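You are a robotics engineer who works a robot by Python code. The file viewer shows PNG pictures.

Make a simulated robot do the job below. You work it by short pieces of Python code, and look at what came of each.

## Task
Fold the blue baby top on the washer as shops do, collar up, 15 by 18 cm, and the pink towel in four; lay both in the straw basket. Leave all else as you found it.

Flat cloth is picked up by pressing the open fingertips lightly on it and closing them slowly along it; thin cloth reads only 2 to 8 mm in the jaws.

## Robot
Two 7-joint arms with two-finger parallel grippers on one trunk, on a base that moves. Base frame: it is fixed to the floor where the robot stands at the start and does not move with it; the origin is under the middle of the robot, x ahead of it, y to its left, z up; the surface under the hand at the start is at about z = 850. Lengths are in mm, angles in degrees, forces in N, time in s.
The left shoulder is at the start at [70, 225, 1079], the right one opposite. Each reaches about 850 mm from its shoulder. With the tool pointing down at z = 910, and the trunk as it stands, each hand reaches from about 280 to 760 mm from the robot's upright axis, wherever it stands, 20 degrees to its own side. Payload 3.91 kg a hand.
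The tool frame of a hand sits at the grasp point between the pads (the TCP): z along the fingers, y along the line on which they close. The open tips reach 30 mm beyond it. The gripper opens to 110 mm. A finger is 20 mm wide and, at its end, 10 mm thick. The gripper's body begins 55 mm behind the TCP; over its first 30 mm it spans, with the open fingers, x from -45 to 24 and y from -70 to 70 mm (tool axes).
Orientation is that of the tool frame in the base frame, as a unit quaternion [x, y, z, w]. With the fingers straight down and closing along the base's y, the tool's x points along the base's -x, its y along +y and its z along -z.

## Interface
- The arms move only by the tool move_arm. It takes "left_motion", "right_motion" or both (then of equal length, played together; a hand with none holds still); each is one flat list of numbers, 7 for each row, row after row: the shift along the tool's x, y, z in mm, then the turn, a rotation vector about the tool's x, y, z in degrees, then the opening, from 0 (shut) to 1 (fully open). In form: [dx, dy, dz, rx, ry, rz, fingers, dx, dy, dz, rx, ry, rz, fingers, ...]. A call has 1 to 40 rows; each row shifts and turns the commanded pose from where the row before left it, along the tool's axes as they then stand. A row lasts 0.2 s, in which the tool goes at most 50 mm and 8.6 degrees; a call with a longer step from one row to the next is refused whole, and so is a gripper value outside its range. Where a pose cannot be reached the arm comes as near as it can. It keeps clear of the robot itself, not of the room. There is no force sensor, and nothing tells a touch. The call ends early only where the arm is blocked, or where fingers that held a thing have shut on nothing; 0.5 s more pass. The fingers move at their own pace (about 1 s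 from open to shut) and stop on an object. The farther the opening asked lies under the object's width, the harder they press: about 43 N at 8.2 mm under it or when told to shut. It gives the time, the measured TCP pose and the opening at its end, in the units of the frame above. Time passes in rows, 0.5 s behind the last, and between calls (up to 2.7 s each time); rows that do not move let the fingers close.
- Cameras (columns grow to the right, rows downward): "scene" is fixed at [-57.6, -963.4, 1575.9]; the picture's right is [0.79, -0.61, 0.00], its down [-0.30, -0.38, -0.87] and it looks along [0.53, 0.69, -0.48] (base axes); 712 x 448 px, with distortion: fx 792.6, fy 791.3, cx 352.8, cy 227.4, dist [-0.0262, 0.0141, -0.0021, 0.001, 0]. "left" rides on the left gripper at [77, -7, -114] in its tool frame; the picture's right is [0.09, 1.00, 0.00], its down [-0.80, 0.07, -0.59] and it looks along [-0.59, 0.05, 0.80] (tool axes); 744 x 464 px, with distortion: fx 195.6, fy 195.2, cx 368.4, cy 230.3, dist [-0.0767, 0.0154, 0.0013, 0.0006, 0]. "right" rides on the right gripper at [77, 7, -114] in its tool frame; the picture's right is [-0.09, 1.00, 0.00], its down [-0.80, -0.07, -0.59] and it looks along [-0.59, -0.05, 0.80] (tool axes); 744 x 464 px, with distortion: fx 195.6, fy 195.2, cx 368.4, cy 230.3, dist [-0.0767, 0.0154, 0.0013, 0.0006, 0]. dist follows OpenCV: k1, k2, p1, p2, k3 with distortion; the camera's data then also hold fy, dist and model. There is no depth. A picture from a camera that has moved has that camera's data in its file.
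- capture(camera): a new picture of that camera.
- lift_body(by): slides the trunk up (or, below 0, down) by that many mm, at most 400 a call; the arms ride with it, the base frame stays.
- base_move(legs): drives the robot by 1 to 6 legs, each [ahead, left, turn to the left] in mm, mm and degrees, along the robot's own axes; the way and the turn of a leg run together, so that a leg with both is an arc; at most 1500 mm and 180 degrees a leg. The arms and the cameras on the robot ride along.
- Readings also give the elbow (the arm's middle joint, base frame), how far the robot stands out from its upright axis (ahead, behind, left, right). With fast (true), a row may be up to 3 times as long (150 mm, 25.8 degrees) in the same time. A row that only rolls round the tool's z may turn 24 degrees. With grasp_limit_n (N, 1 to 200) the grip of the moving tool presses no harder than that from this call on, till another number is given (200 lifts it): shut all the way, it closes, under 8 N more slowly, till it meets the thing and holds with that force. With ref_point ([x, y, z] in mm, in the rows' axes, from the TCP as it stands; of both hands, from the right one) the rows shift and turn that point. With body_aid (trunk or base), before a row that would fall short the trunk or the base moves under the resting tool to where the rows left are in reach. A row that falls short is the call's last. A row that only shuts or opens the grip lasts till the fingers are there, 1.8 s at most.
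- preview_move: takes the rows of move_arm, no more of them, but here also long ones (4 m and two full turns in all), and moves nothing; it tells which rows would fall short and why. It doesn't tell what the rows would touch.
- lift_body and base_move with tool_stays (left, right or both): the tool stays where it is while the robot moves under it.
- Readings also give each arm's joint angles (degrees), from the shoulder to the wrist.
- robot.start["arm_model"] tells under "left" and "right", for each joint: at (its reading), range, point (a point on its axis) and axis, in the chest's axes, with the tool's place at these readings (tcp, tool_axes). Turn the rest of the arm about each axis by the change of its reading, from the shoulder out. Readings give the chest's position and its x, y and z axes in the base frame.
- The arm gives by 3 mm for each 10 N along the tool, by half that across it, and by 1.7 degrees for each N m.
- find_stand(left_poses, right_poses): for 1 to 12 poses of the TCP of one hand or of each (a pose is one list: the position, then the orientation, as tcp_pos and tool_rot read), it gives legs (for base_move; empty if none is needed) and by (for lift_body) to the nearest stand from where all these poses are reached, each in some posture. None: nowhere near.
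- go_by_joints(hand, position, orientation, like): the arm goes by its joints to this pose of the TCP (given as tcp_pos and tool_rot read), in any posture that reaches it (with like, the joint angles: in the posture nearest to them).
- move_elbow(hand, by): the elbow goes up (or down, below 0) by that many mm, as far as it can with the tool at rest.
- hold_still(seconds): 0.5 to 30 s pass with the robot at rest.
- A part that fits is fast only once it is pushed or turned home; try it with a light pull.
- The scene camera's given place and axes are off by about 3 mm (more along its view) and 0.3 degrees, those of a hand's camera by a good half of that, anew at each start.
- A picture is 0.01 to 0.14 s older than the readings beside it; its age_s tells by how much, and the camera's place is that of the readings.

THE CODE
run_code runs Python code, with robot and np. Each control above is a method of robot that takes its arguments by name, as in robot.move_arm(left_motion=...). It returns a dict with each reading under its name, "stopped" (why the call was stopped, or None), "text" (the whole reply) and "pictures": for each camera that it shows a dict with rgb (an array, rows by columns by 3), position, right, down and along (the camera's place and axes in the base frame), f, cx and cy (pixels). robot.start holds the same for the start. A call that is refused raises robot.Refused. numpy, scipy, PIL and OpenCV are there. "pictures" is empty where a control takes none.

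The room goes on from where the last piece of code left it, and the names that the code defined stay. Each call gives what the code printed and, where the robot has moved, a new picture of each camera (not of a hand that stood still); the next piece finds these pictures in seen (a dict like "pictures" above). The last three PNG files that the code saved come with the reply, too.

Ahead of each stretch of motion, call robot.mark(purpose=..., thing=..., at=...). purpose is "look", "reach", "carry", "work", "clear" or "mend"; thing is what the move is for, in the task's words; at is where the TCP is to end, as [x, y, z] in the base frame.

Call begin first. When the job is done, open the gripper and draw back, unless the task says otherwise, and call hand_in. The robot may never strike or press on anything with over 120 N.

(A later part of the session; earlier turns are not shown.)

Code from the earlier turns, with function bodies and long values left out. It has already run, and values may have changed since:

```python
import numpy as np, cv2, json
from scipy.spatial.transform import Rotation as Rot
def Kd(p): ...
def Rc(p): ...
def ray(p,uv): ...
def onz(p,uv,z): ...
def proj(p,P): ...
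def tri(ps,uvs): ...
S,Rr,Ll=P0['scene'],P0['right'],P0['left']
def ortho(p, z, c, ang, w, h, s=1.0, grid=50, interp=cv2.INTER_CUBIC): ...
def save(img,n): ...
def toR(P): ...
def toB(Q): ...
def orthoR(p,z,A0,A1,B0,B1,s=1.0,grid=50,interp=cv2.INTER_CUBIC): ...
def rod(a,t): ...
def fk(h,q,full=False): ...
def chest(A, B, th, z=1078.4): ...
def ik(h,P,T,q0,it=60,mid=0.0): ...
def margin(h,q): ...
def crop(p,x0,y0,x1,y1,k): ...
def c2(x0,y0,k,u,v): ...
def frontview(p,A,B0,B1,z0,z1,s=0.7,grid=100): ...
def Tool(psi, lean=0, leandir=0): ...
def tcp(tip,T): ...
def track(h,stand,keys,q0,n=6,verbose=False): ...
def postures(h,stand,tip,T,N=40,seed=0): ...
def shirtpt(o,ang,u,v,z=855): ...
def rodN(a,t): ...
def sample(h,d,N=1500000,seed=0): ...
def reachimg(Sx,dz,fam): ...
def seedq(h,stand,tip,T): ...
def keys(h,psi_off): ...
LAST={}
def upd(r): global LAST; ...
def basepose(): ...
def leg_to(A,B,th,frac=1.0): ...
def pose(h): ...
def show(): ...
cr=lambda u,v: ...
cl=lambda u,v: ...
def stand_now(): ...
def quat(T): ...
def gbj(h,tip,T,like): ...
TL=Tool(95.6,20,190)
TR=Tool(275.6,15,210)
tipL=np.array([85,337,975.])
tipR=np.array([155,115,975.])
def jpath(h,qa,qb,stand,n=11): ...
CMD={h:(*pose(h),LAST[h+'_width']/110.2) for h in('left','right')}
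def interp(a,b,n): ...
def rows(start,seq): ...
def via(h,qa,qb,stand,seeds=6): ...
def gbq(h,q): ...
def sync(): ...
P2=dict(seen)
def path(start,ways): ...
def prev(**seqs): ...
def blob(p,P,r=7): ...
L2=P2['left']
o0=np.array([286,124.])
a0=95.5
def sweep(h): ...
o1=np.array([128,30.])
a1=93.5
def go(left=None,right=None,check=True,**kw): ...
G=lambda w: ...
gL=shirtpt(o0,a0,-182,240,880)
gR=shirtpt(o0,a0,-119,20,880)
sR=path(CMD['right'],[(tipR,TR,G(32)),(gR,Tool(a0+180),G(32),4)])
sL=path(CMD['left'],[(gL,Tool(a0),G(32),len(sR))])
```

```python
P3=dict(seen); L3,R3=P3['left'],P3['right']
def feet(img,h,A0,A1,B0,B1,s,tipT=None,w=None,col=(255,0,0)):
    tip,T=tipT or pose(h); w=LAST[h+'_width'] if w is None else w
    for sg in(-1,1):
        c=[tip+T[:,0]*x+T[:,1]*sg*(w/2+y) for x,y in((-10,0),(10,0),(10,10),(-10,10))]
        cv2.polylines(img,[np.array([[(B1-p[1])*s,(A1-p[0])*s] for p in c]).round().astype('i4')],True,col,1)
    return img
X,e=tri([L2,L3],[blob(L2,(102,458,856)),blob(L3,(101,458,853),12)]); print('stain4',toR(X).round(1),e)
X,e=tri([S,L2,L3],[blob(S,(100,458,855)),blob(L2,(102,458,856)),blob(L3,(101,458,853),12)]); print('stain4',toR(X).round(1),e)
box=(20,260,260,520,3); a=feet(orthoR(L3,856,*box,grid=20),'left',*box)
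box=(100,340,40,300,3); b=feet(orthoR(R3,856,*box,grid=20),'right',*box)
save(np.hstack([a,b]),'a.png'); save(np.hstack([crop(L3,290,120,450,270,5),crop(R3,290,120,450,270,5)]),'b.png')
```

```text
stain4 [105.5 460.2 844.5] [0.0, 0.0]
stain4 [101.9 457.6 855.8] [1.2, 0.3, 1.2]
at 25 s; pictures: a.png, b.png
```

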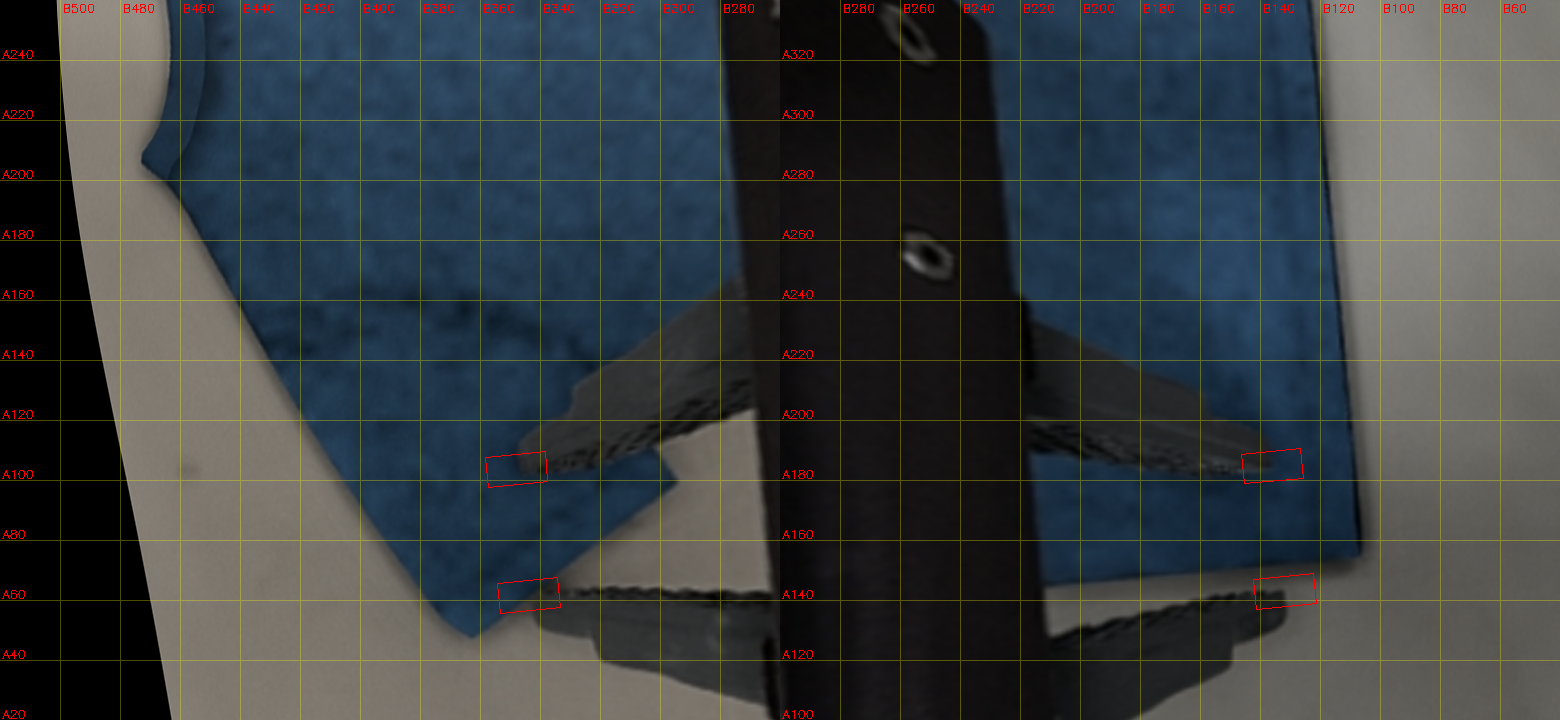

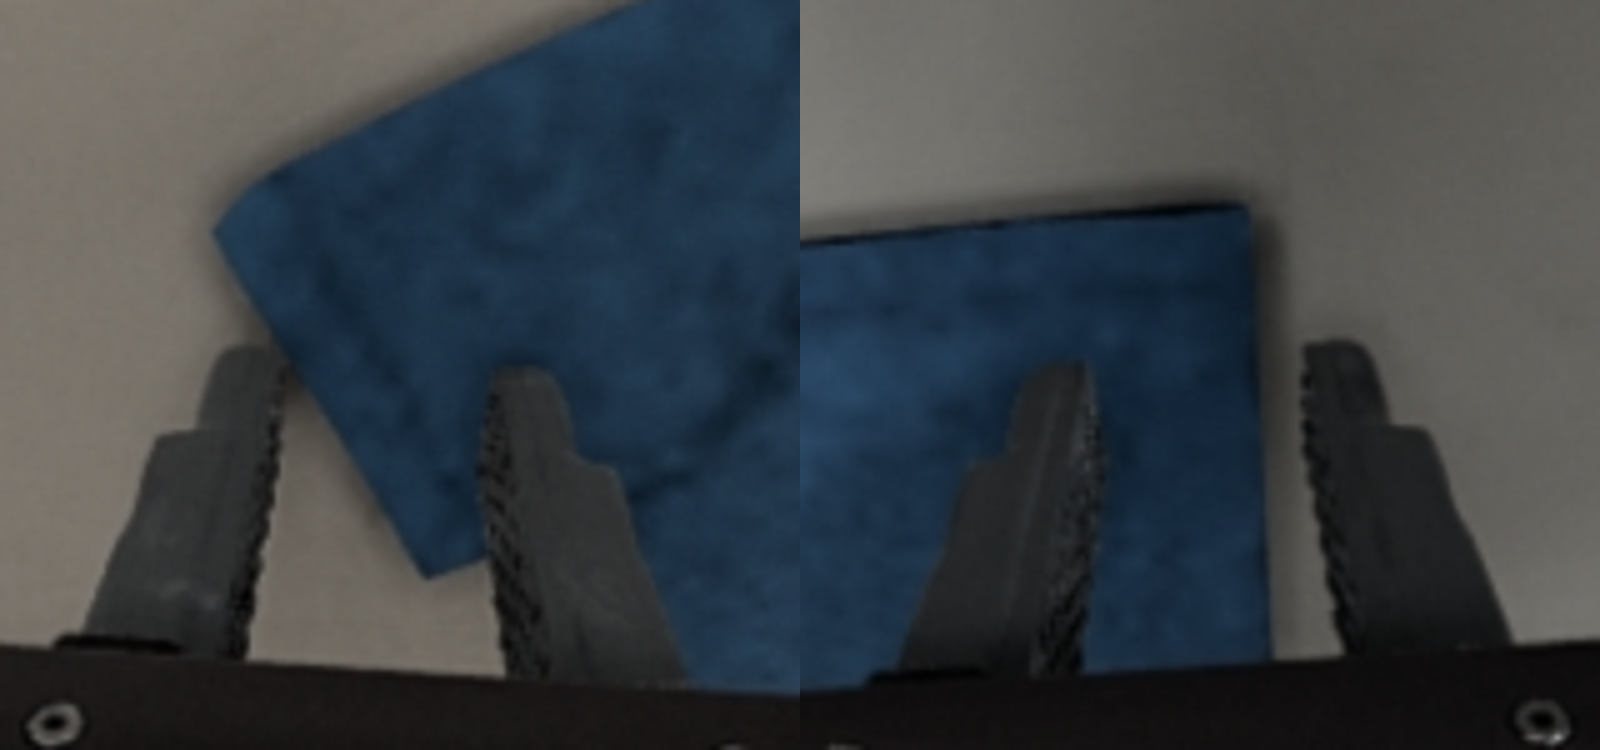

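```python
uu=np.array([np.sin(np.radians(a0)),-np.cos(np.radians(a0)),0]); vv=np.array([np.cos(np.radians(a0)),np.sin(np.radians(a0)),0])
pL=gL+4*uu; pR=gR+6*uu-3*vv
def at(p,z): return np.array([p[0],p[1],z],float)
r=go(path(CMD['left'],[(at(pL,860),Tool(a0),G(32),2),(at(pL,855),Tool(a0),G(32),2)]),path(CMD['right'],[(at(pR,860),Tool(a0+180),G(32),2),(at(pR,855),Tool(a0+180),G(32),2)]))
r=go(path(CMD['left'],[(at(pL,852.5),Tool(a0),G(32),2)]),path(CMD['right'],[(at(pR,852.5),Tool(a0+180),G(32),2)]))
def zoom(n='z.png',k=5,box=(290,120,450,270)):
    save(np.hstack([crop(robot.capture(camera=c)['pictures'][c],*box,k) for c in('left','right')]),n)
zoom()
```

```text
left cmd [ 85.8 345.8 855. ] err [0.4 0.7 0.3] ang [ 0.2 -0.3  0.1] w 32.3 q [5, 1, 13, 93, -5, -98, -105]
right cmd [171.9 130.1 855. ] err [-1.8  0.8  0.6] ang [0.2 0.2 0.2] w 32.0 q [70, -15, -99, 35, -72, -8, 56]
left cmd [ 85.8 345.8 852.5] err [0.4 0.3 0.3] ang [ 0.1 -0.1  0.1] w 32.3 q [5, 1, 13, 92, -5, -97, -105]
right cmd [171.9 130.1 852.5] err [-2.2  1.6  1.4] ang [0.2 0.2 0.2] w 32.0 q [70, -15, -99, 34, -71, -8, 56]
at 28 s; pictures: scene, right, left, z.png
```

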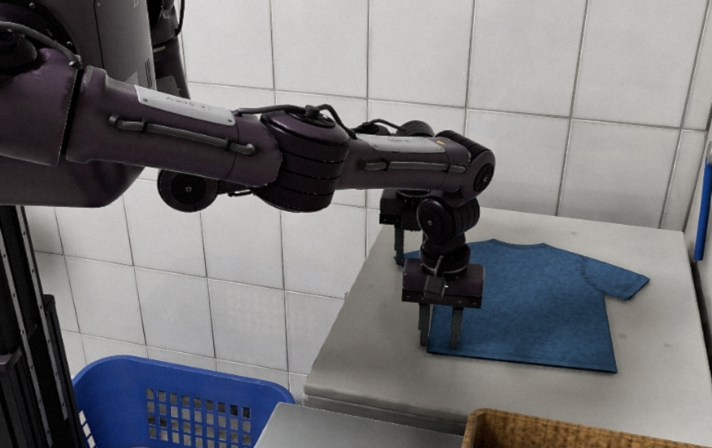

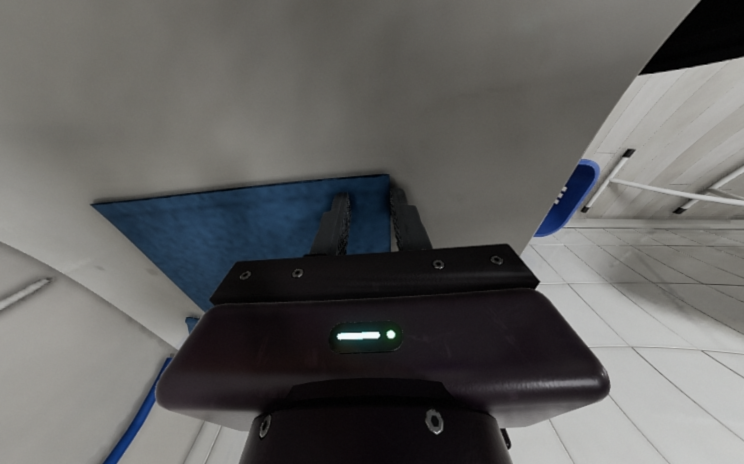

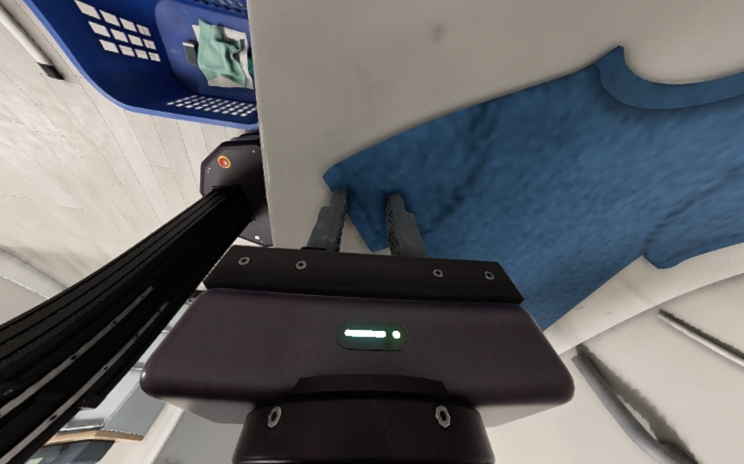

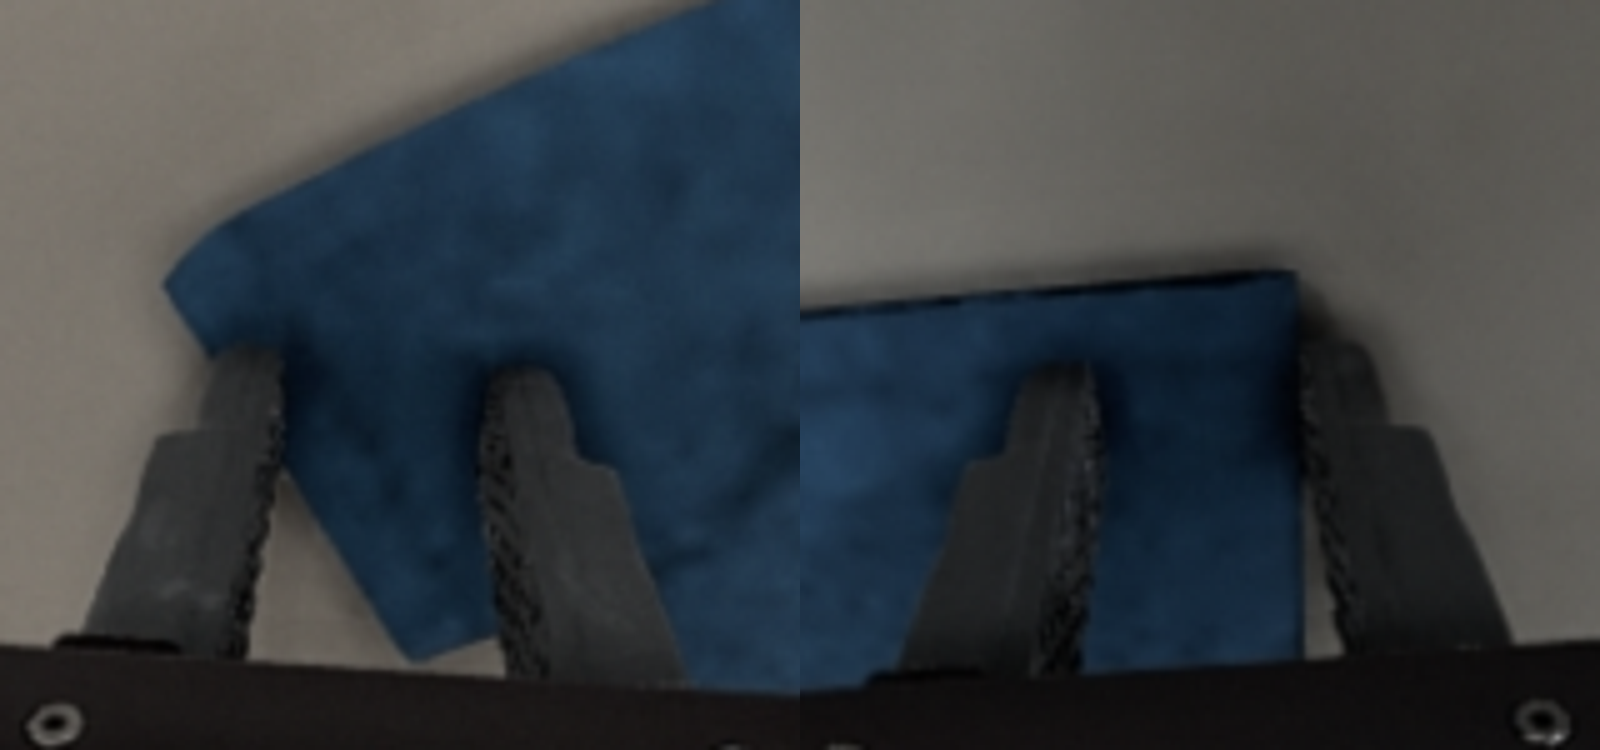

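```python
r=go(path(CMD['left'],[(at(pL,850),Tool(a0),G(32),2)]),path(CMD['right'],[(at(pR,849.5),Tool(a0+180),G(32),2)]))
zoom()
```

```text
left cmd [ 85.8 345.8 850. ] err [0.6 0.4 2.4] ang [ 0.2 -0.3  0.1] w 32.3 q [5, 1, 13, 92, -5, -97, -105]
right cmd [171.9 130.1 849.5] err [-2.4  1.   2.4] ang [0.1 0.1 0.2] w 32.0 q [69, -15, -99, 34, -71, -8, 56]
at 29 s; pictures: scene, z.png
```

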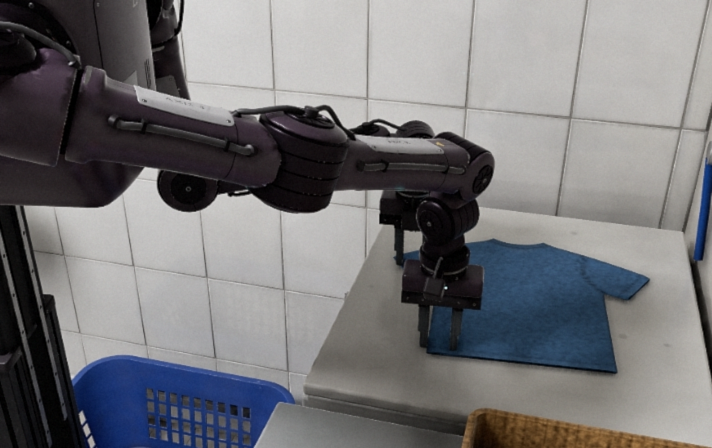

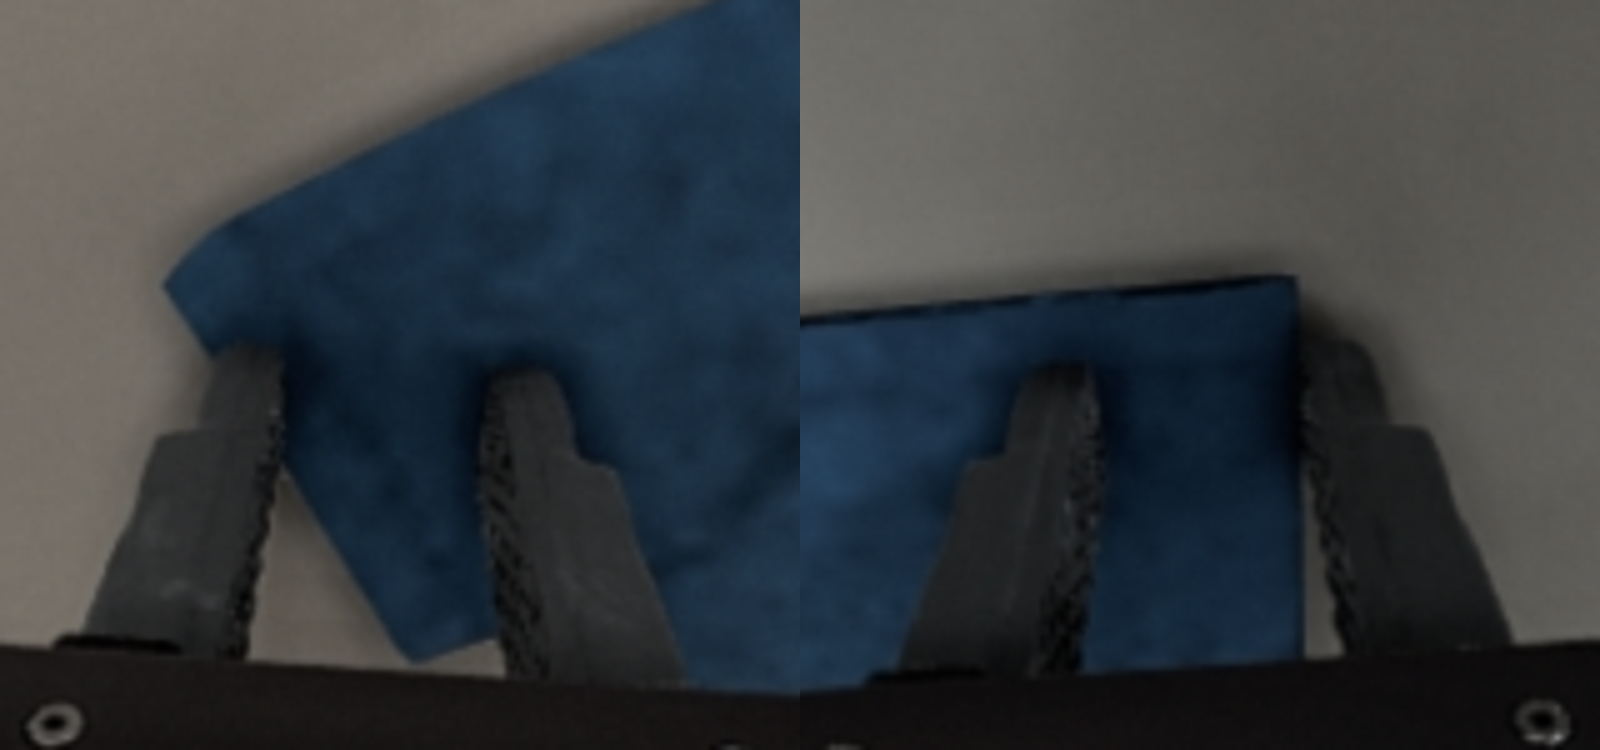

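```python
def closing(h,w0,step=5):
    ws=list(np.arange(w0-step,11,-step))+[6,0,0]
    return [(CMD[h][0],CMD[h][1],G(w)) for w in ws]
r=go(closing('left',32),closing('right',32))
zoom()
```

```text
left cmd [ 85.8 345.8 850. ] err [1.3 0.1 2.4] ang [-0.  -0.1  0.1] w 3.1 q [6, 1, 13, 92, -5, -97, -105]
right cmd [171.9 130.1 849.5] err [-1.6  1.3  2.2] ang [0.2 0.3 0.2] w 3.1 q [69, -16, -100, 33, -71, -8, 55]
at 32 s; pictures: scene, right, left, z.png
```

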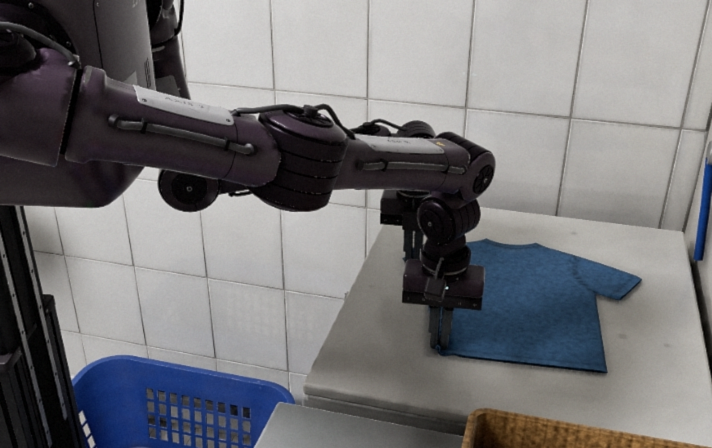

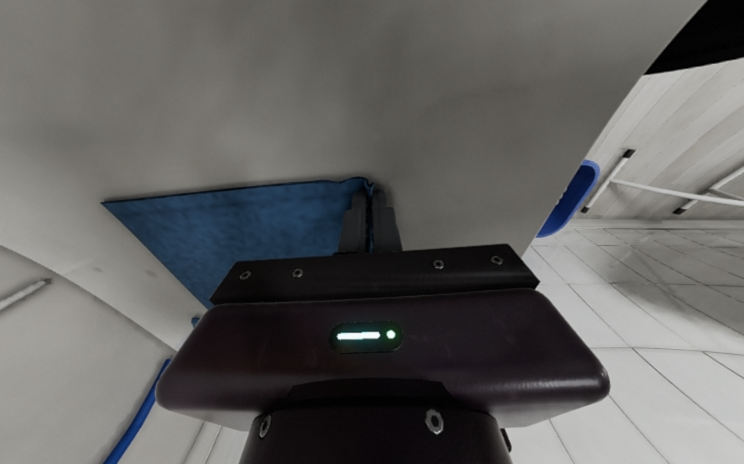

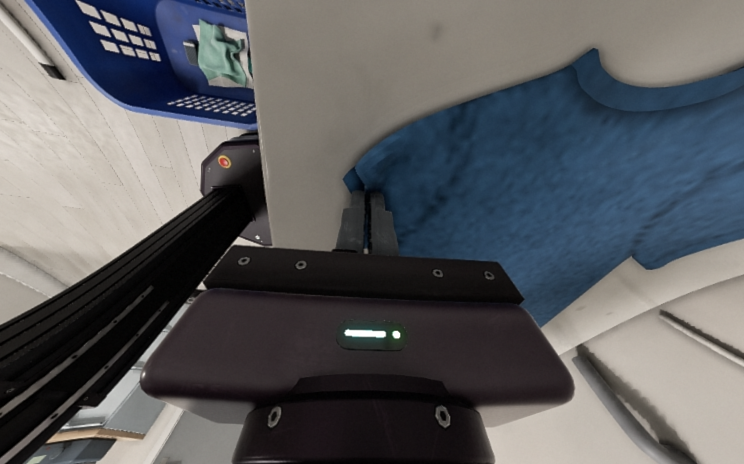

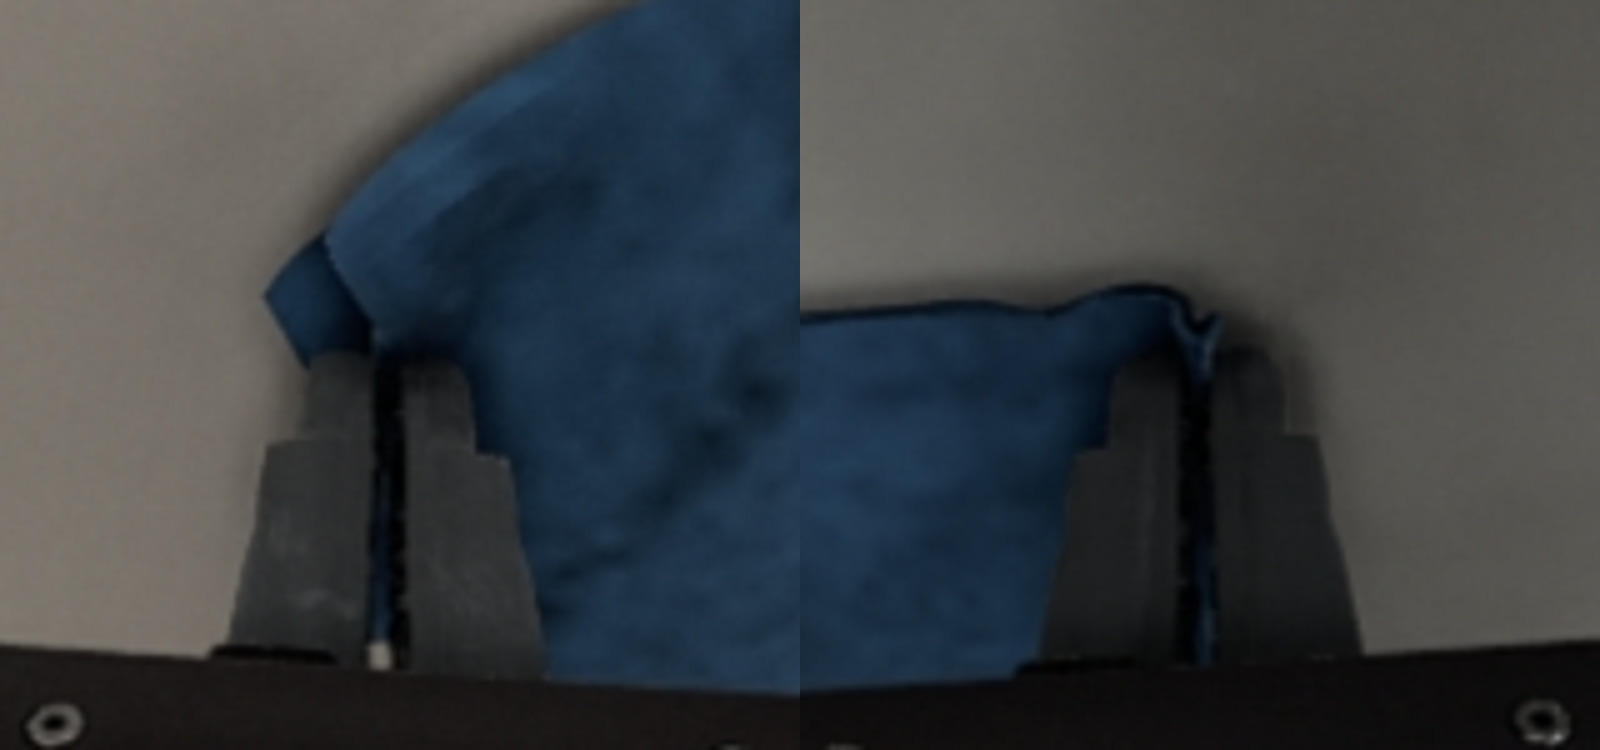

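```python
def smooth(start,ways,n):
    # n rows along a smooth curve through the waypoints, easing in and out
    from scipy.interpolate import PchipInterpolator
    from scipy.spatial.transform import Slerp
    W=[start]+[(np.array(w[0],float),w[1],w[2]) for w in ways]
    d=[max(np.linalg.norm(b[0]-a[0]),2.5*np.degrees(np.linalg.norm(Rot.from_matrix(b[1]@a[1].T).as_rotvec())),1e-3) for a,b in zip(W,W[1:])]
    s=np.r_[0,np.cumsum(d)]; s/=s[-1]
    f=np.linspace(0,1,n+1)[1:]; f=np.clip(0.6*f+0.4*(0.5-0.5*np.cos(np.pi*f)),0,1)
    Pp=PchipInterpolator(s,np.array([w[0] for w in W]))(f); Ts=Slerp(s,Rot.from_matrix([w[1] for w in W]))(f).as_matrix(); g=np.interp(f,s,[w[2] for w in W])
    return list(zip(Pp,Ts,g))
dL=shirtpt(o1,a1,-155,240,880); dR=shirtpt(o1,a1,-98,17,867)
print(dL,dR)
sL=smooth(CMD['left'],[(at(pL+0.05*(dL-pL),866),Tool(a0),0),(dL,Tool(a1),0)],10)
sR=smooth(CMD['right'],[(at(pR+0.05*(dR-pR),862),Tool(a0+180),0),(dR,Tool(a1+180),0)],10)
robot.mark(purpose='work',thing='blue baby top: draw it into reach and fold the near side in',at=toB(dR+[0,0,30]).tolist())
r=go(sL,sR)
def views(box=(-80,400,-20,480),z=856,s=1.6,n='v.png',cams=('scene','left','right'),grid=50):
    Pn={c:robot.capture(camera=c)['pictures'][c] for c in cams}
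    save(np.hstack([orthoR(Pn[c],z,*box,s,grid) for c in cams]),n); return Pn
P4=views(s=1.2)
```

```text
[-41.36254324 260.08982799 880.        ] [ 29.14496458  40.9855347  867.        ]
left cmd [-41.4 260.1 880. ] err [ 0.9 -0.7  0.1] ang [ 0.  -0.3  0.1] w 3.1 q [-23, -3, 6, 123, -2, -99, -103]
right cmd [ 29.1  41.  867. ] err [-2.6  1.   1.8] ang [-0.   0.4  0.2] w 2.7 q [73, 8, -106, 93, -72, -18, 92]
at 35 s; pictures: scene, right, left, v.png
```

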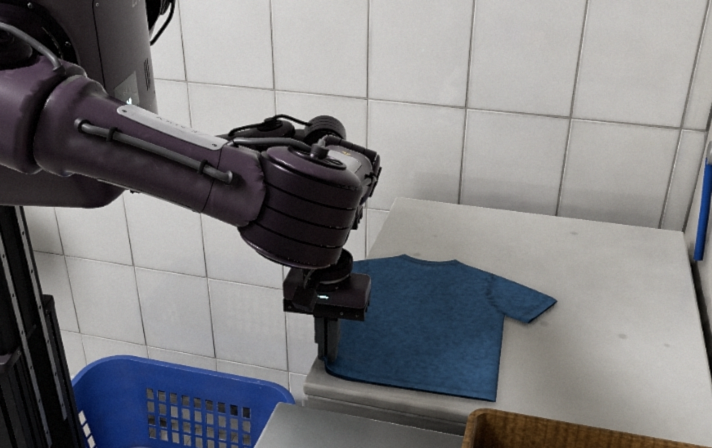

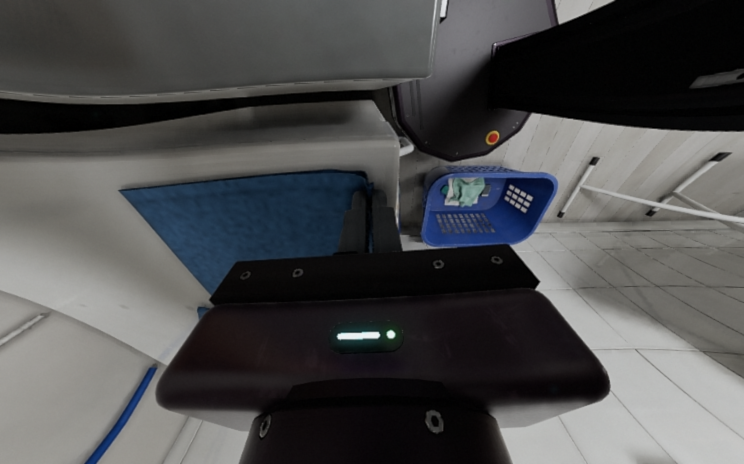

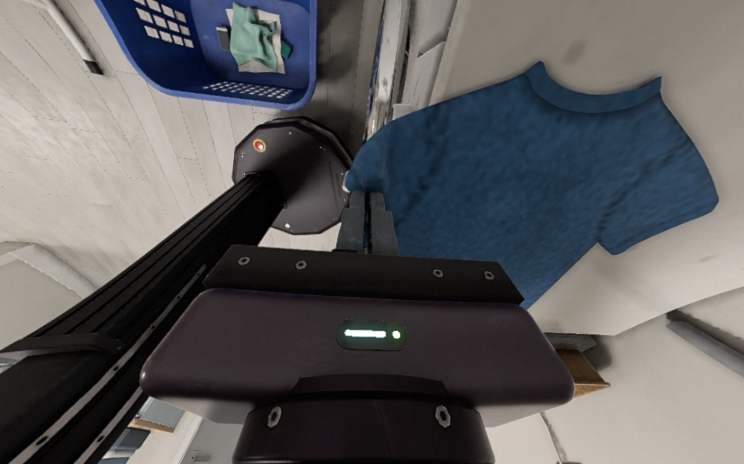

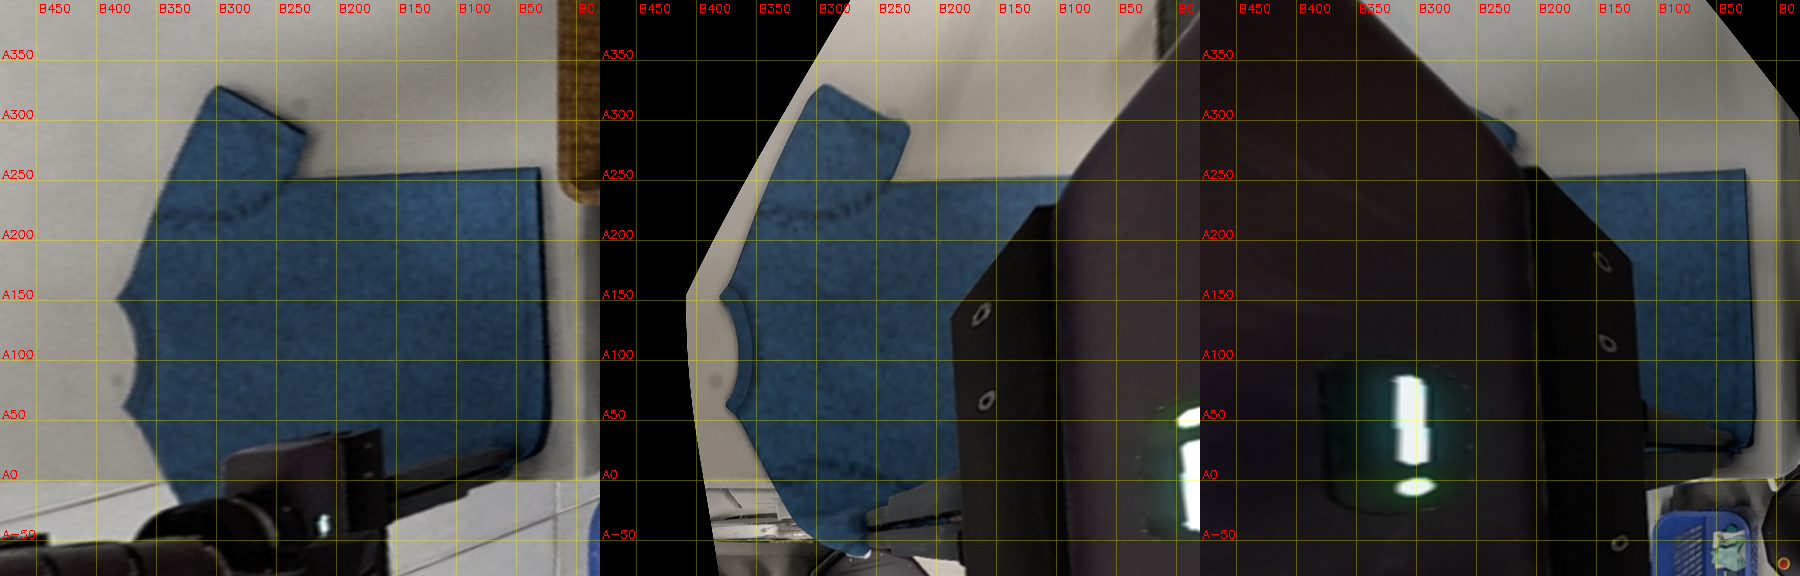

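```python
o2=np.array([125.7,22.]);a2=93.0
def uv_of(p,o,a):
    d=np.array(p[:2])-o; r=np.radians(a); return float(d@[np.sin(r),-np.cos(r)]),float(d@[np.cos(r),np.sin(r)])
def arc(h,o,a,uf,u_end,z_end,apex,Tend,n,v_end=None,zb=856,Tmid=None):
    s=CMD[h]; u0,v0=uv_of(s[0],o,a); v1=v0 if v_end is None else v_end; ways=[]
    rv=Rot.from_matrix(Tend@s[1].T).as_rotvec()
    for f in np.linspace(0,1,9)[1:]:
        c=0.5-0.5*np.cos(np.pi*f); zl=s[0][2]*(1-c)+z_end*c
        ways.append((shirtpt(o,a,u0+(u_end-u0)*c,v0+(v1-v0)*c,zl+(apex-(s[0][2]+z_end)/2)*np.sin(np.pi*f)),Rot.from_rotvec(rv*f).as_matrix()@s[1],0))
    return smooth(s,ways,n)
print(uv_of(CMD['left'][0],o2,a2),uv_of(CMD['right'][0],o2,a2))
sL=arc('left',o2,a2,-75,10,870,930,Tool(a2),12)
sR=arc('right',o2,a2,-75,-47,866,884,Tool(a2+180),12)
r=go(sL,sR)
P5=views(s=1.2)
```

```text
(-154.37293101467716, 246.50691211183099) (-95.42908398388208, 24.01281579192809)
left cmd [122.8 268.7 870. ] err [0.6 0.6 0.4] ang [-0.1 -0.2  0.1] w 3.1 q [8, 0, 2, 92, -3, -100, -97]
right cmd [ 77.5  43.5 866. ] err [-2.4  0.7  0.9] ang [-0.   0.4  0.2] w 2.7 q [77, 8, -109, 86, -68, -12, 87]
at 38 s; pictures: scene, right, left, v.png
```

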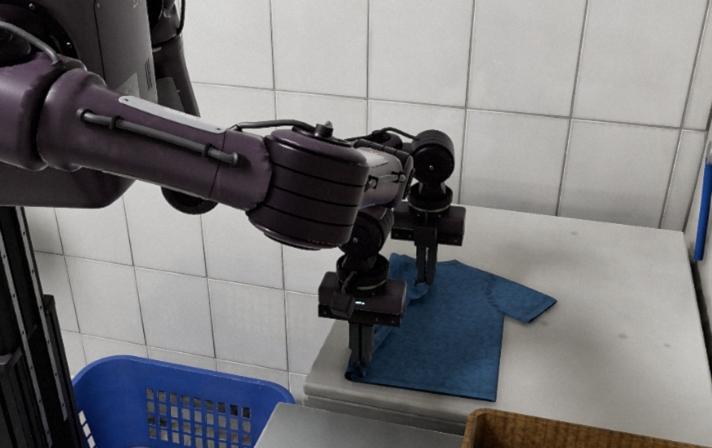

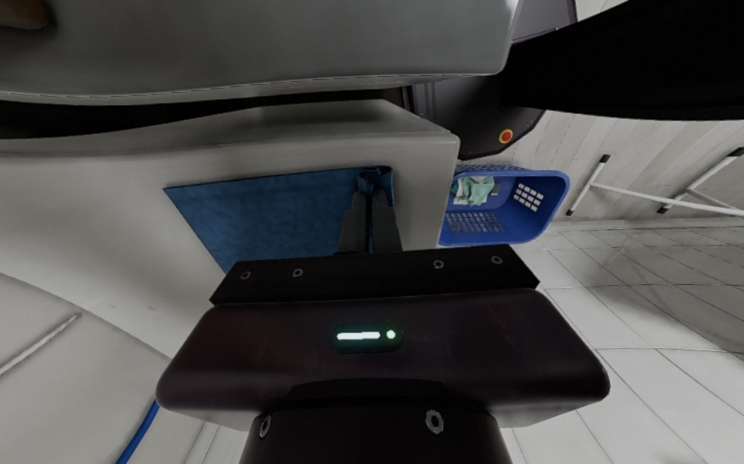

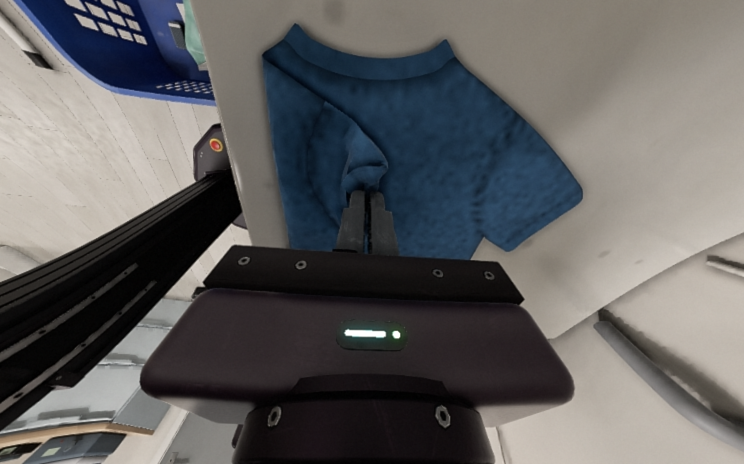

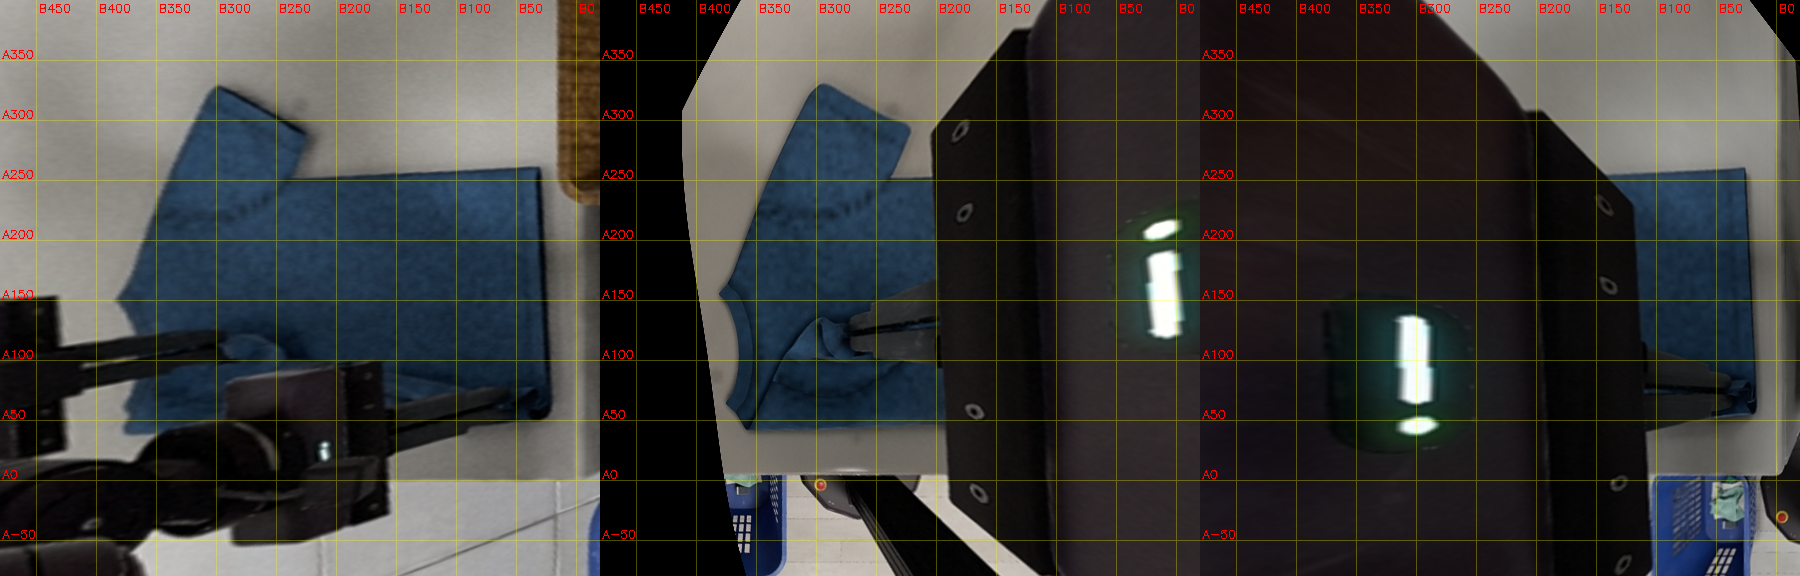

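```python
u2=np.array([np.sin(np.radians(a2)),-np.cos(np.radians(a2)),0]); v2=np.array([np.cos(np.radians(a2)),np.sin(np.radians(a2)),0])
zoom('y.png')
def rel(h,d,w,n=3,T=None): return path(CMD[h],[(CMD[h][0]+d,CMD[h][1] if T is None else T,G(w),n)])
robot.mark(purpose='clear',thing='blue baby top, near side',at=toB(CMD['right'][0]+14*u2+[0,0,30]).tolist())
r=go(rel('left',14*u2,32,3),rel('right',14*u2,32,3))
zoom()
```

```text
left cmd [136.8 269.4 870. ] err [0.7 0.2 0.4] ang [-0.1 -0.1  0.1] w 32.0 q [11, 0, 1, 89, -3, -99, -97]
right cmd [ 91.5  44.3 866. ] err [-1.7  1.1  1.1] ang [-0.1  0.4  0.2] w 32.3 q [77, 7, -109, 83, -68, -10, 85]
at 39 s; pictures: scene, right, left, y.png, z.png
```

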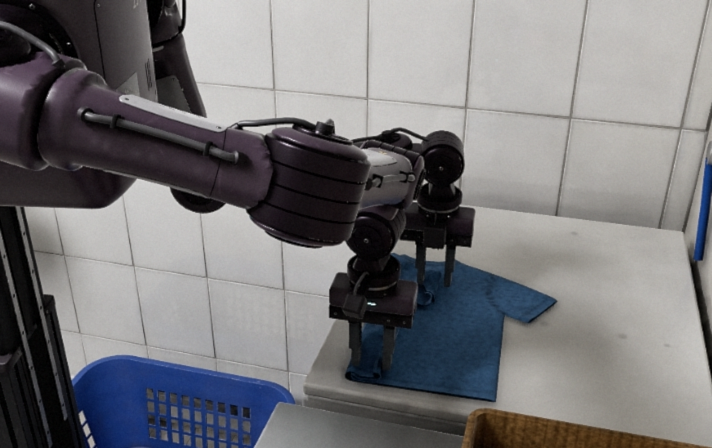

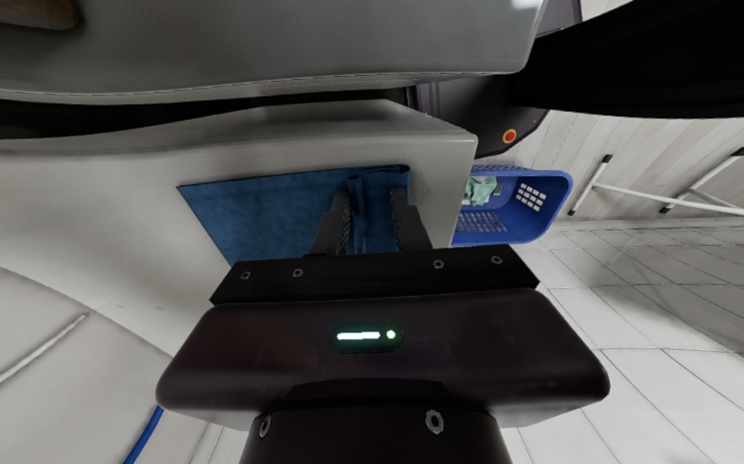

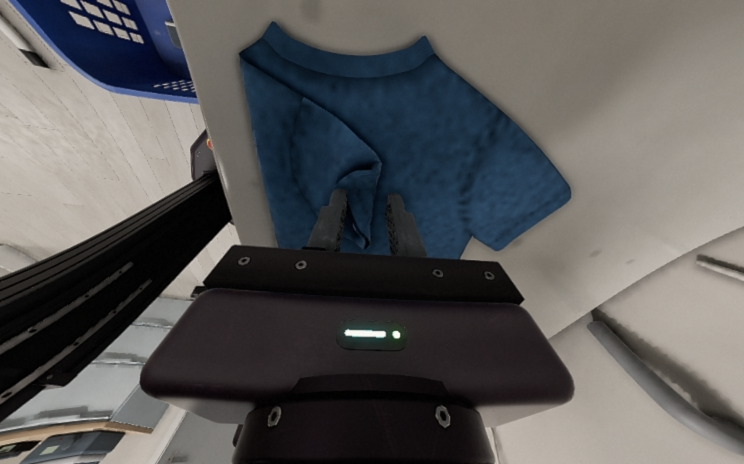

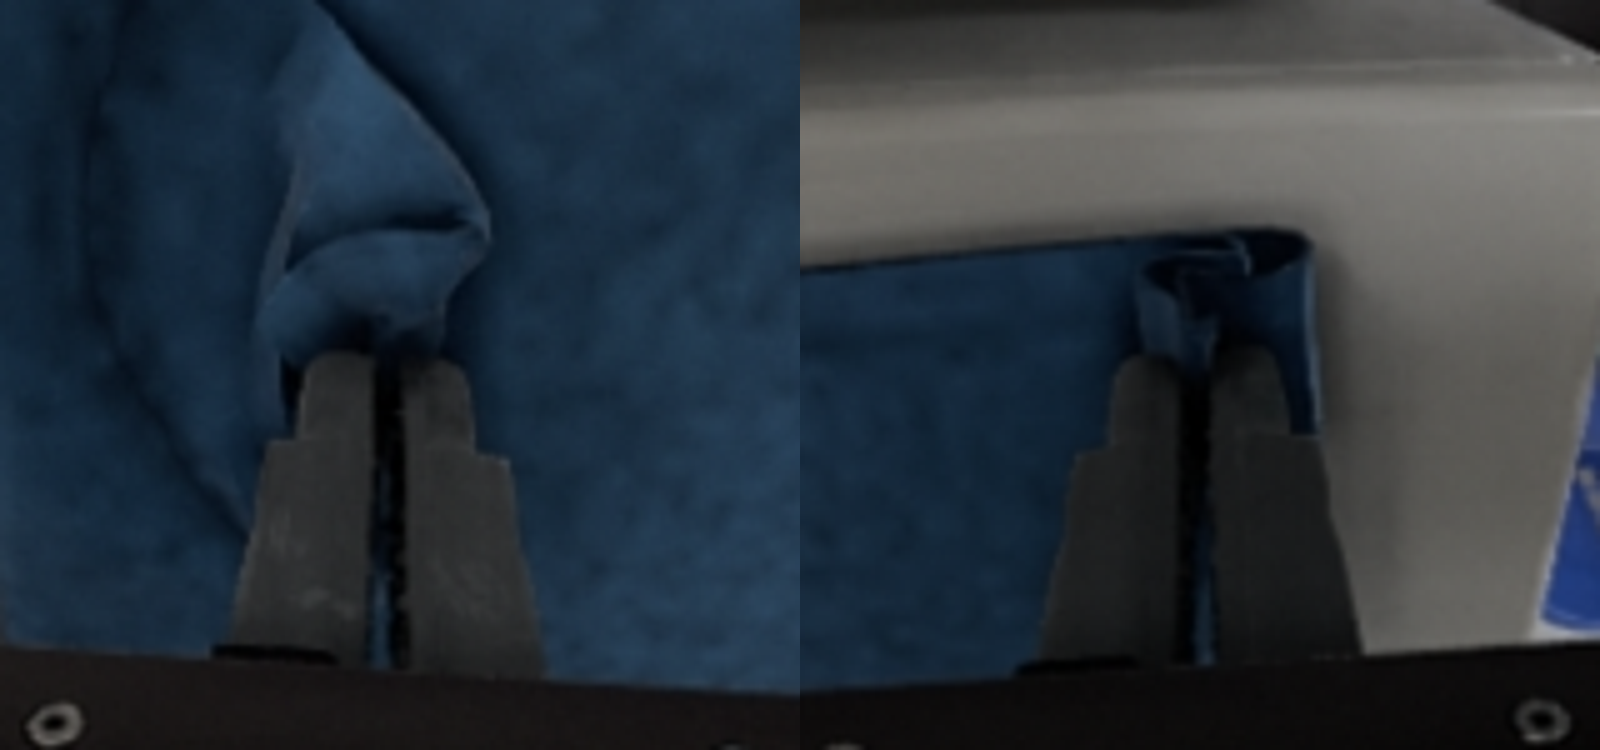

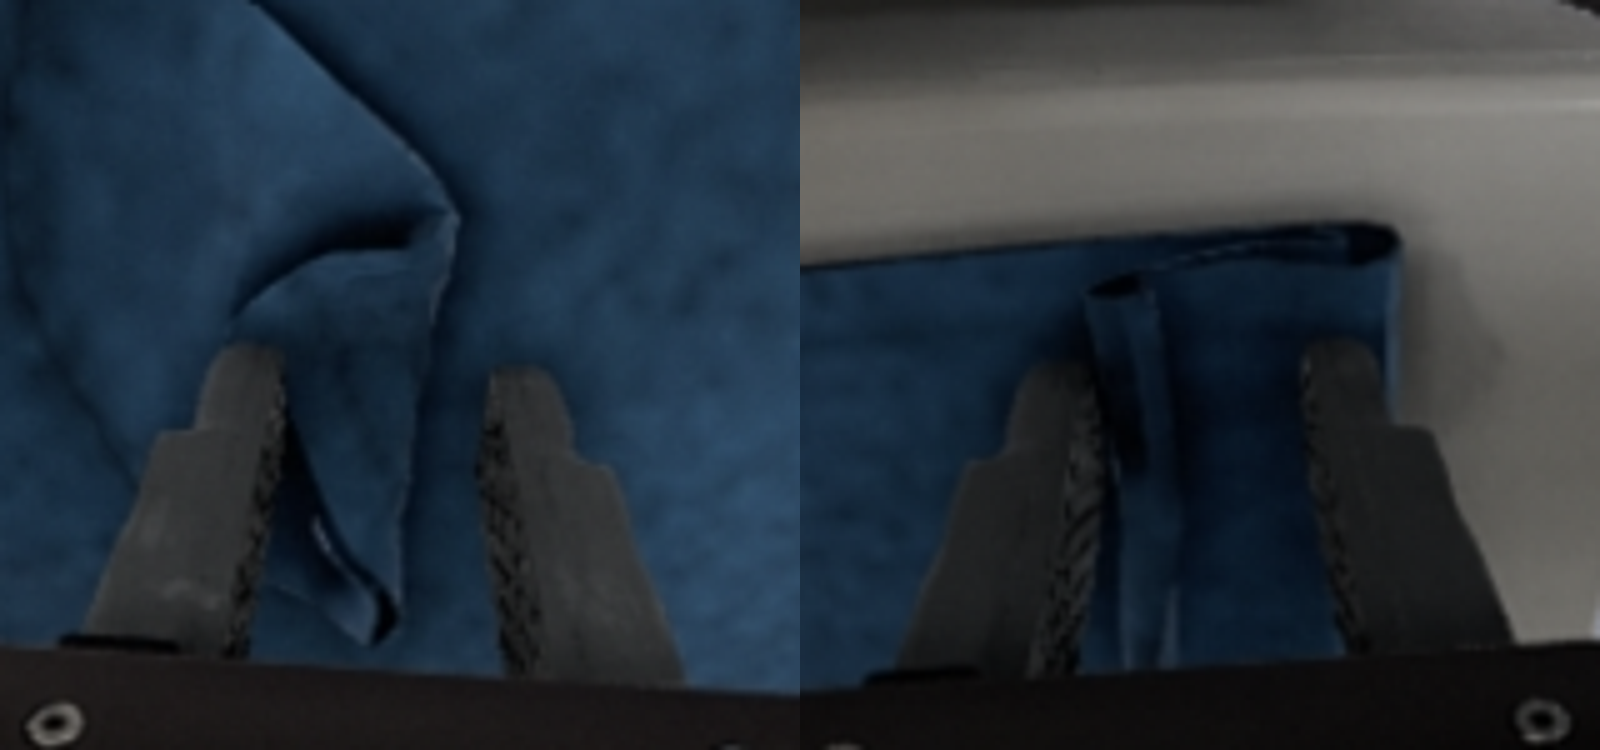

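```python
robot.mark(purpose='work',thing='blue baby top: stroke the folded side flat',at=toB(CMD['right'][0]+55*u2+[0,0,27]).tolist())
l0,r0=CMD['left'][0],CMD['right'][0]
sL=smooth(CMD['left'],[(at(l0+3*u2,863),Tool(a2),G(32)),(at(l0+62*u2,862),Tool(a2),G(32)),(at(l0+85*u2,880),Tool(a2),G(32))],9)
sR=smooth(CMD['right'],[(at(r0+8*u2,863),Tool(a2+180),G(32)),(at(r0+58*u2,862),Tool(a2+180),G(32)),(at(r0+95*u2,880),Tool(a2+180),G(32))],9)
r=go(sL,sR)
P6=views(s=1.2)
zoom(box=(230,60,470,270),k=3)
```

```text
left cmd [221.6 273.9 880. ] err [1.  0.4 0.2] ang [-0.1 -0.1  0.1] w 32.0 q [28, -1, 0, 68, -3, -95, -95]
right cmd [186.4  49.2 880. ] err [-1.9  1.8  1.2] ang [-0.1  0.4  0.2] w 32.3 q [80, 3, -110, 64, -68, 0, 71]
at 41 s; pictures: scene, right, left, v.png, z.png
```

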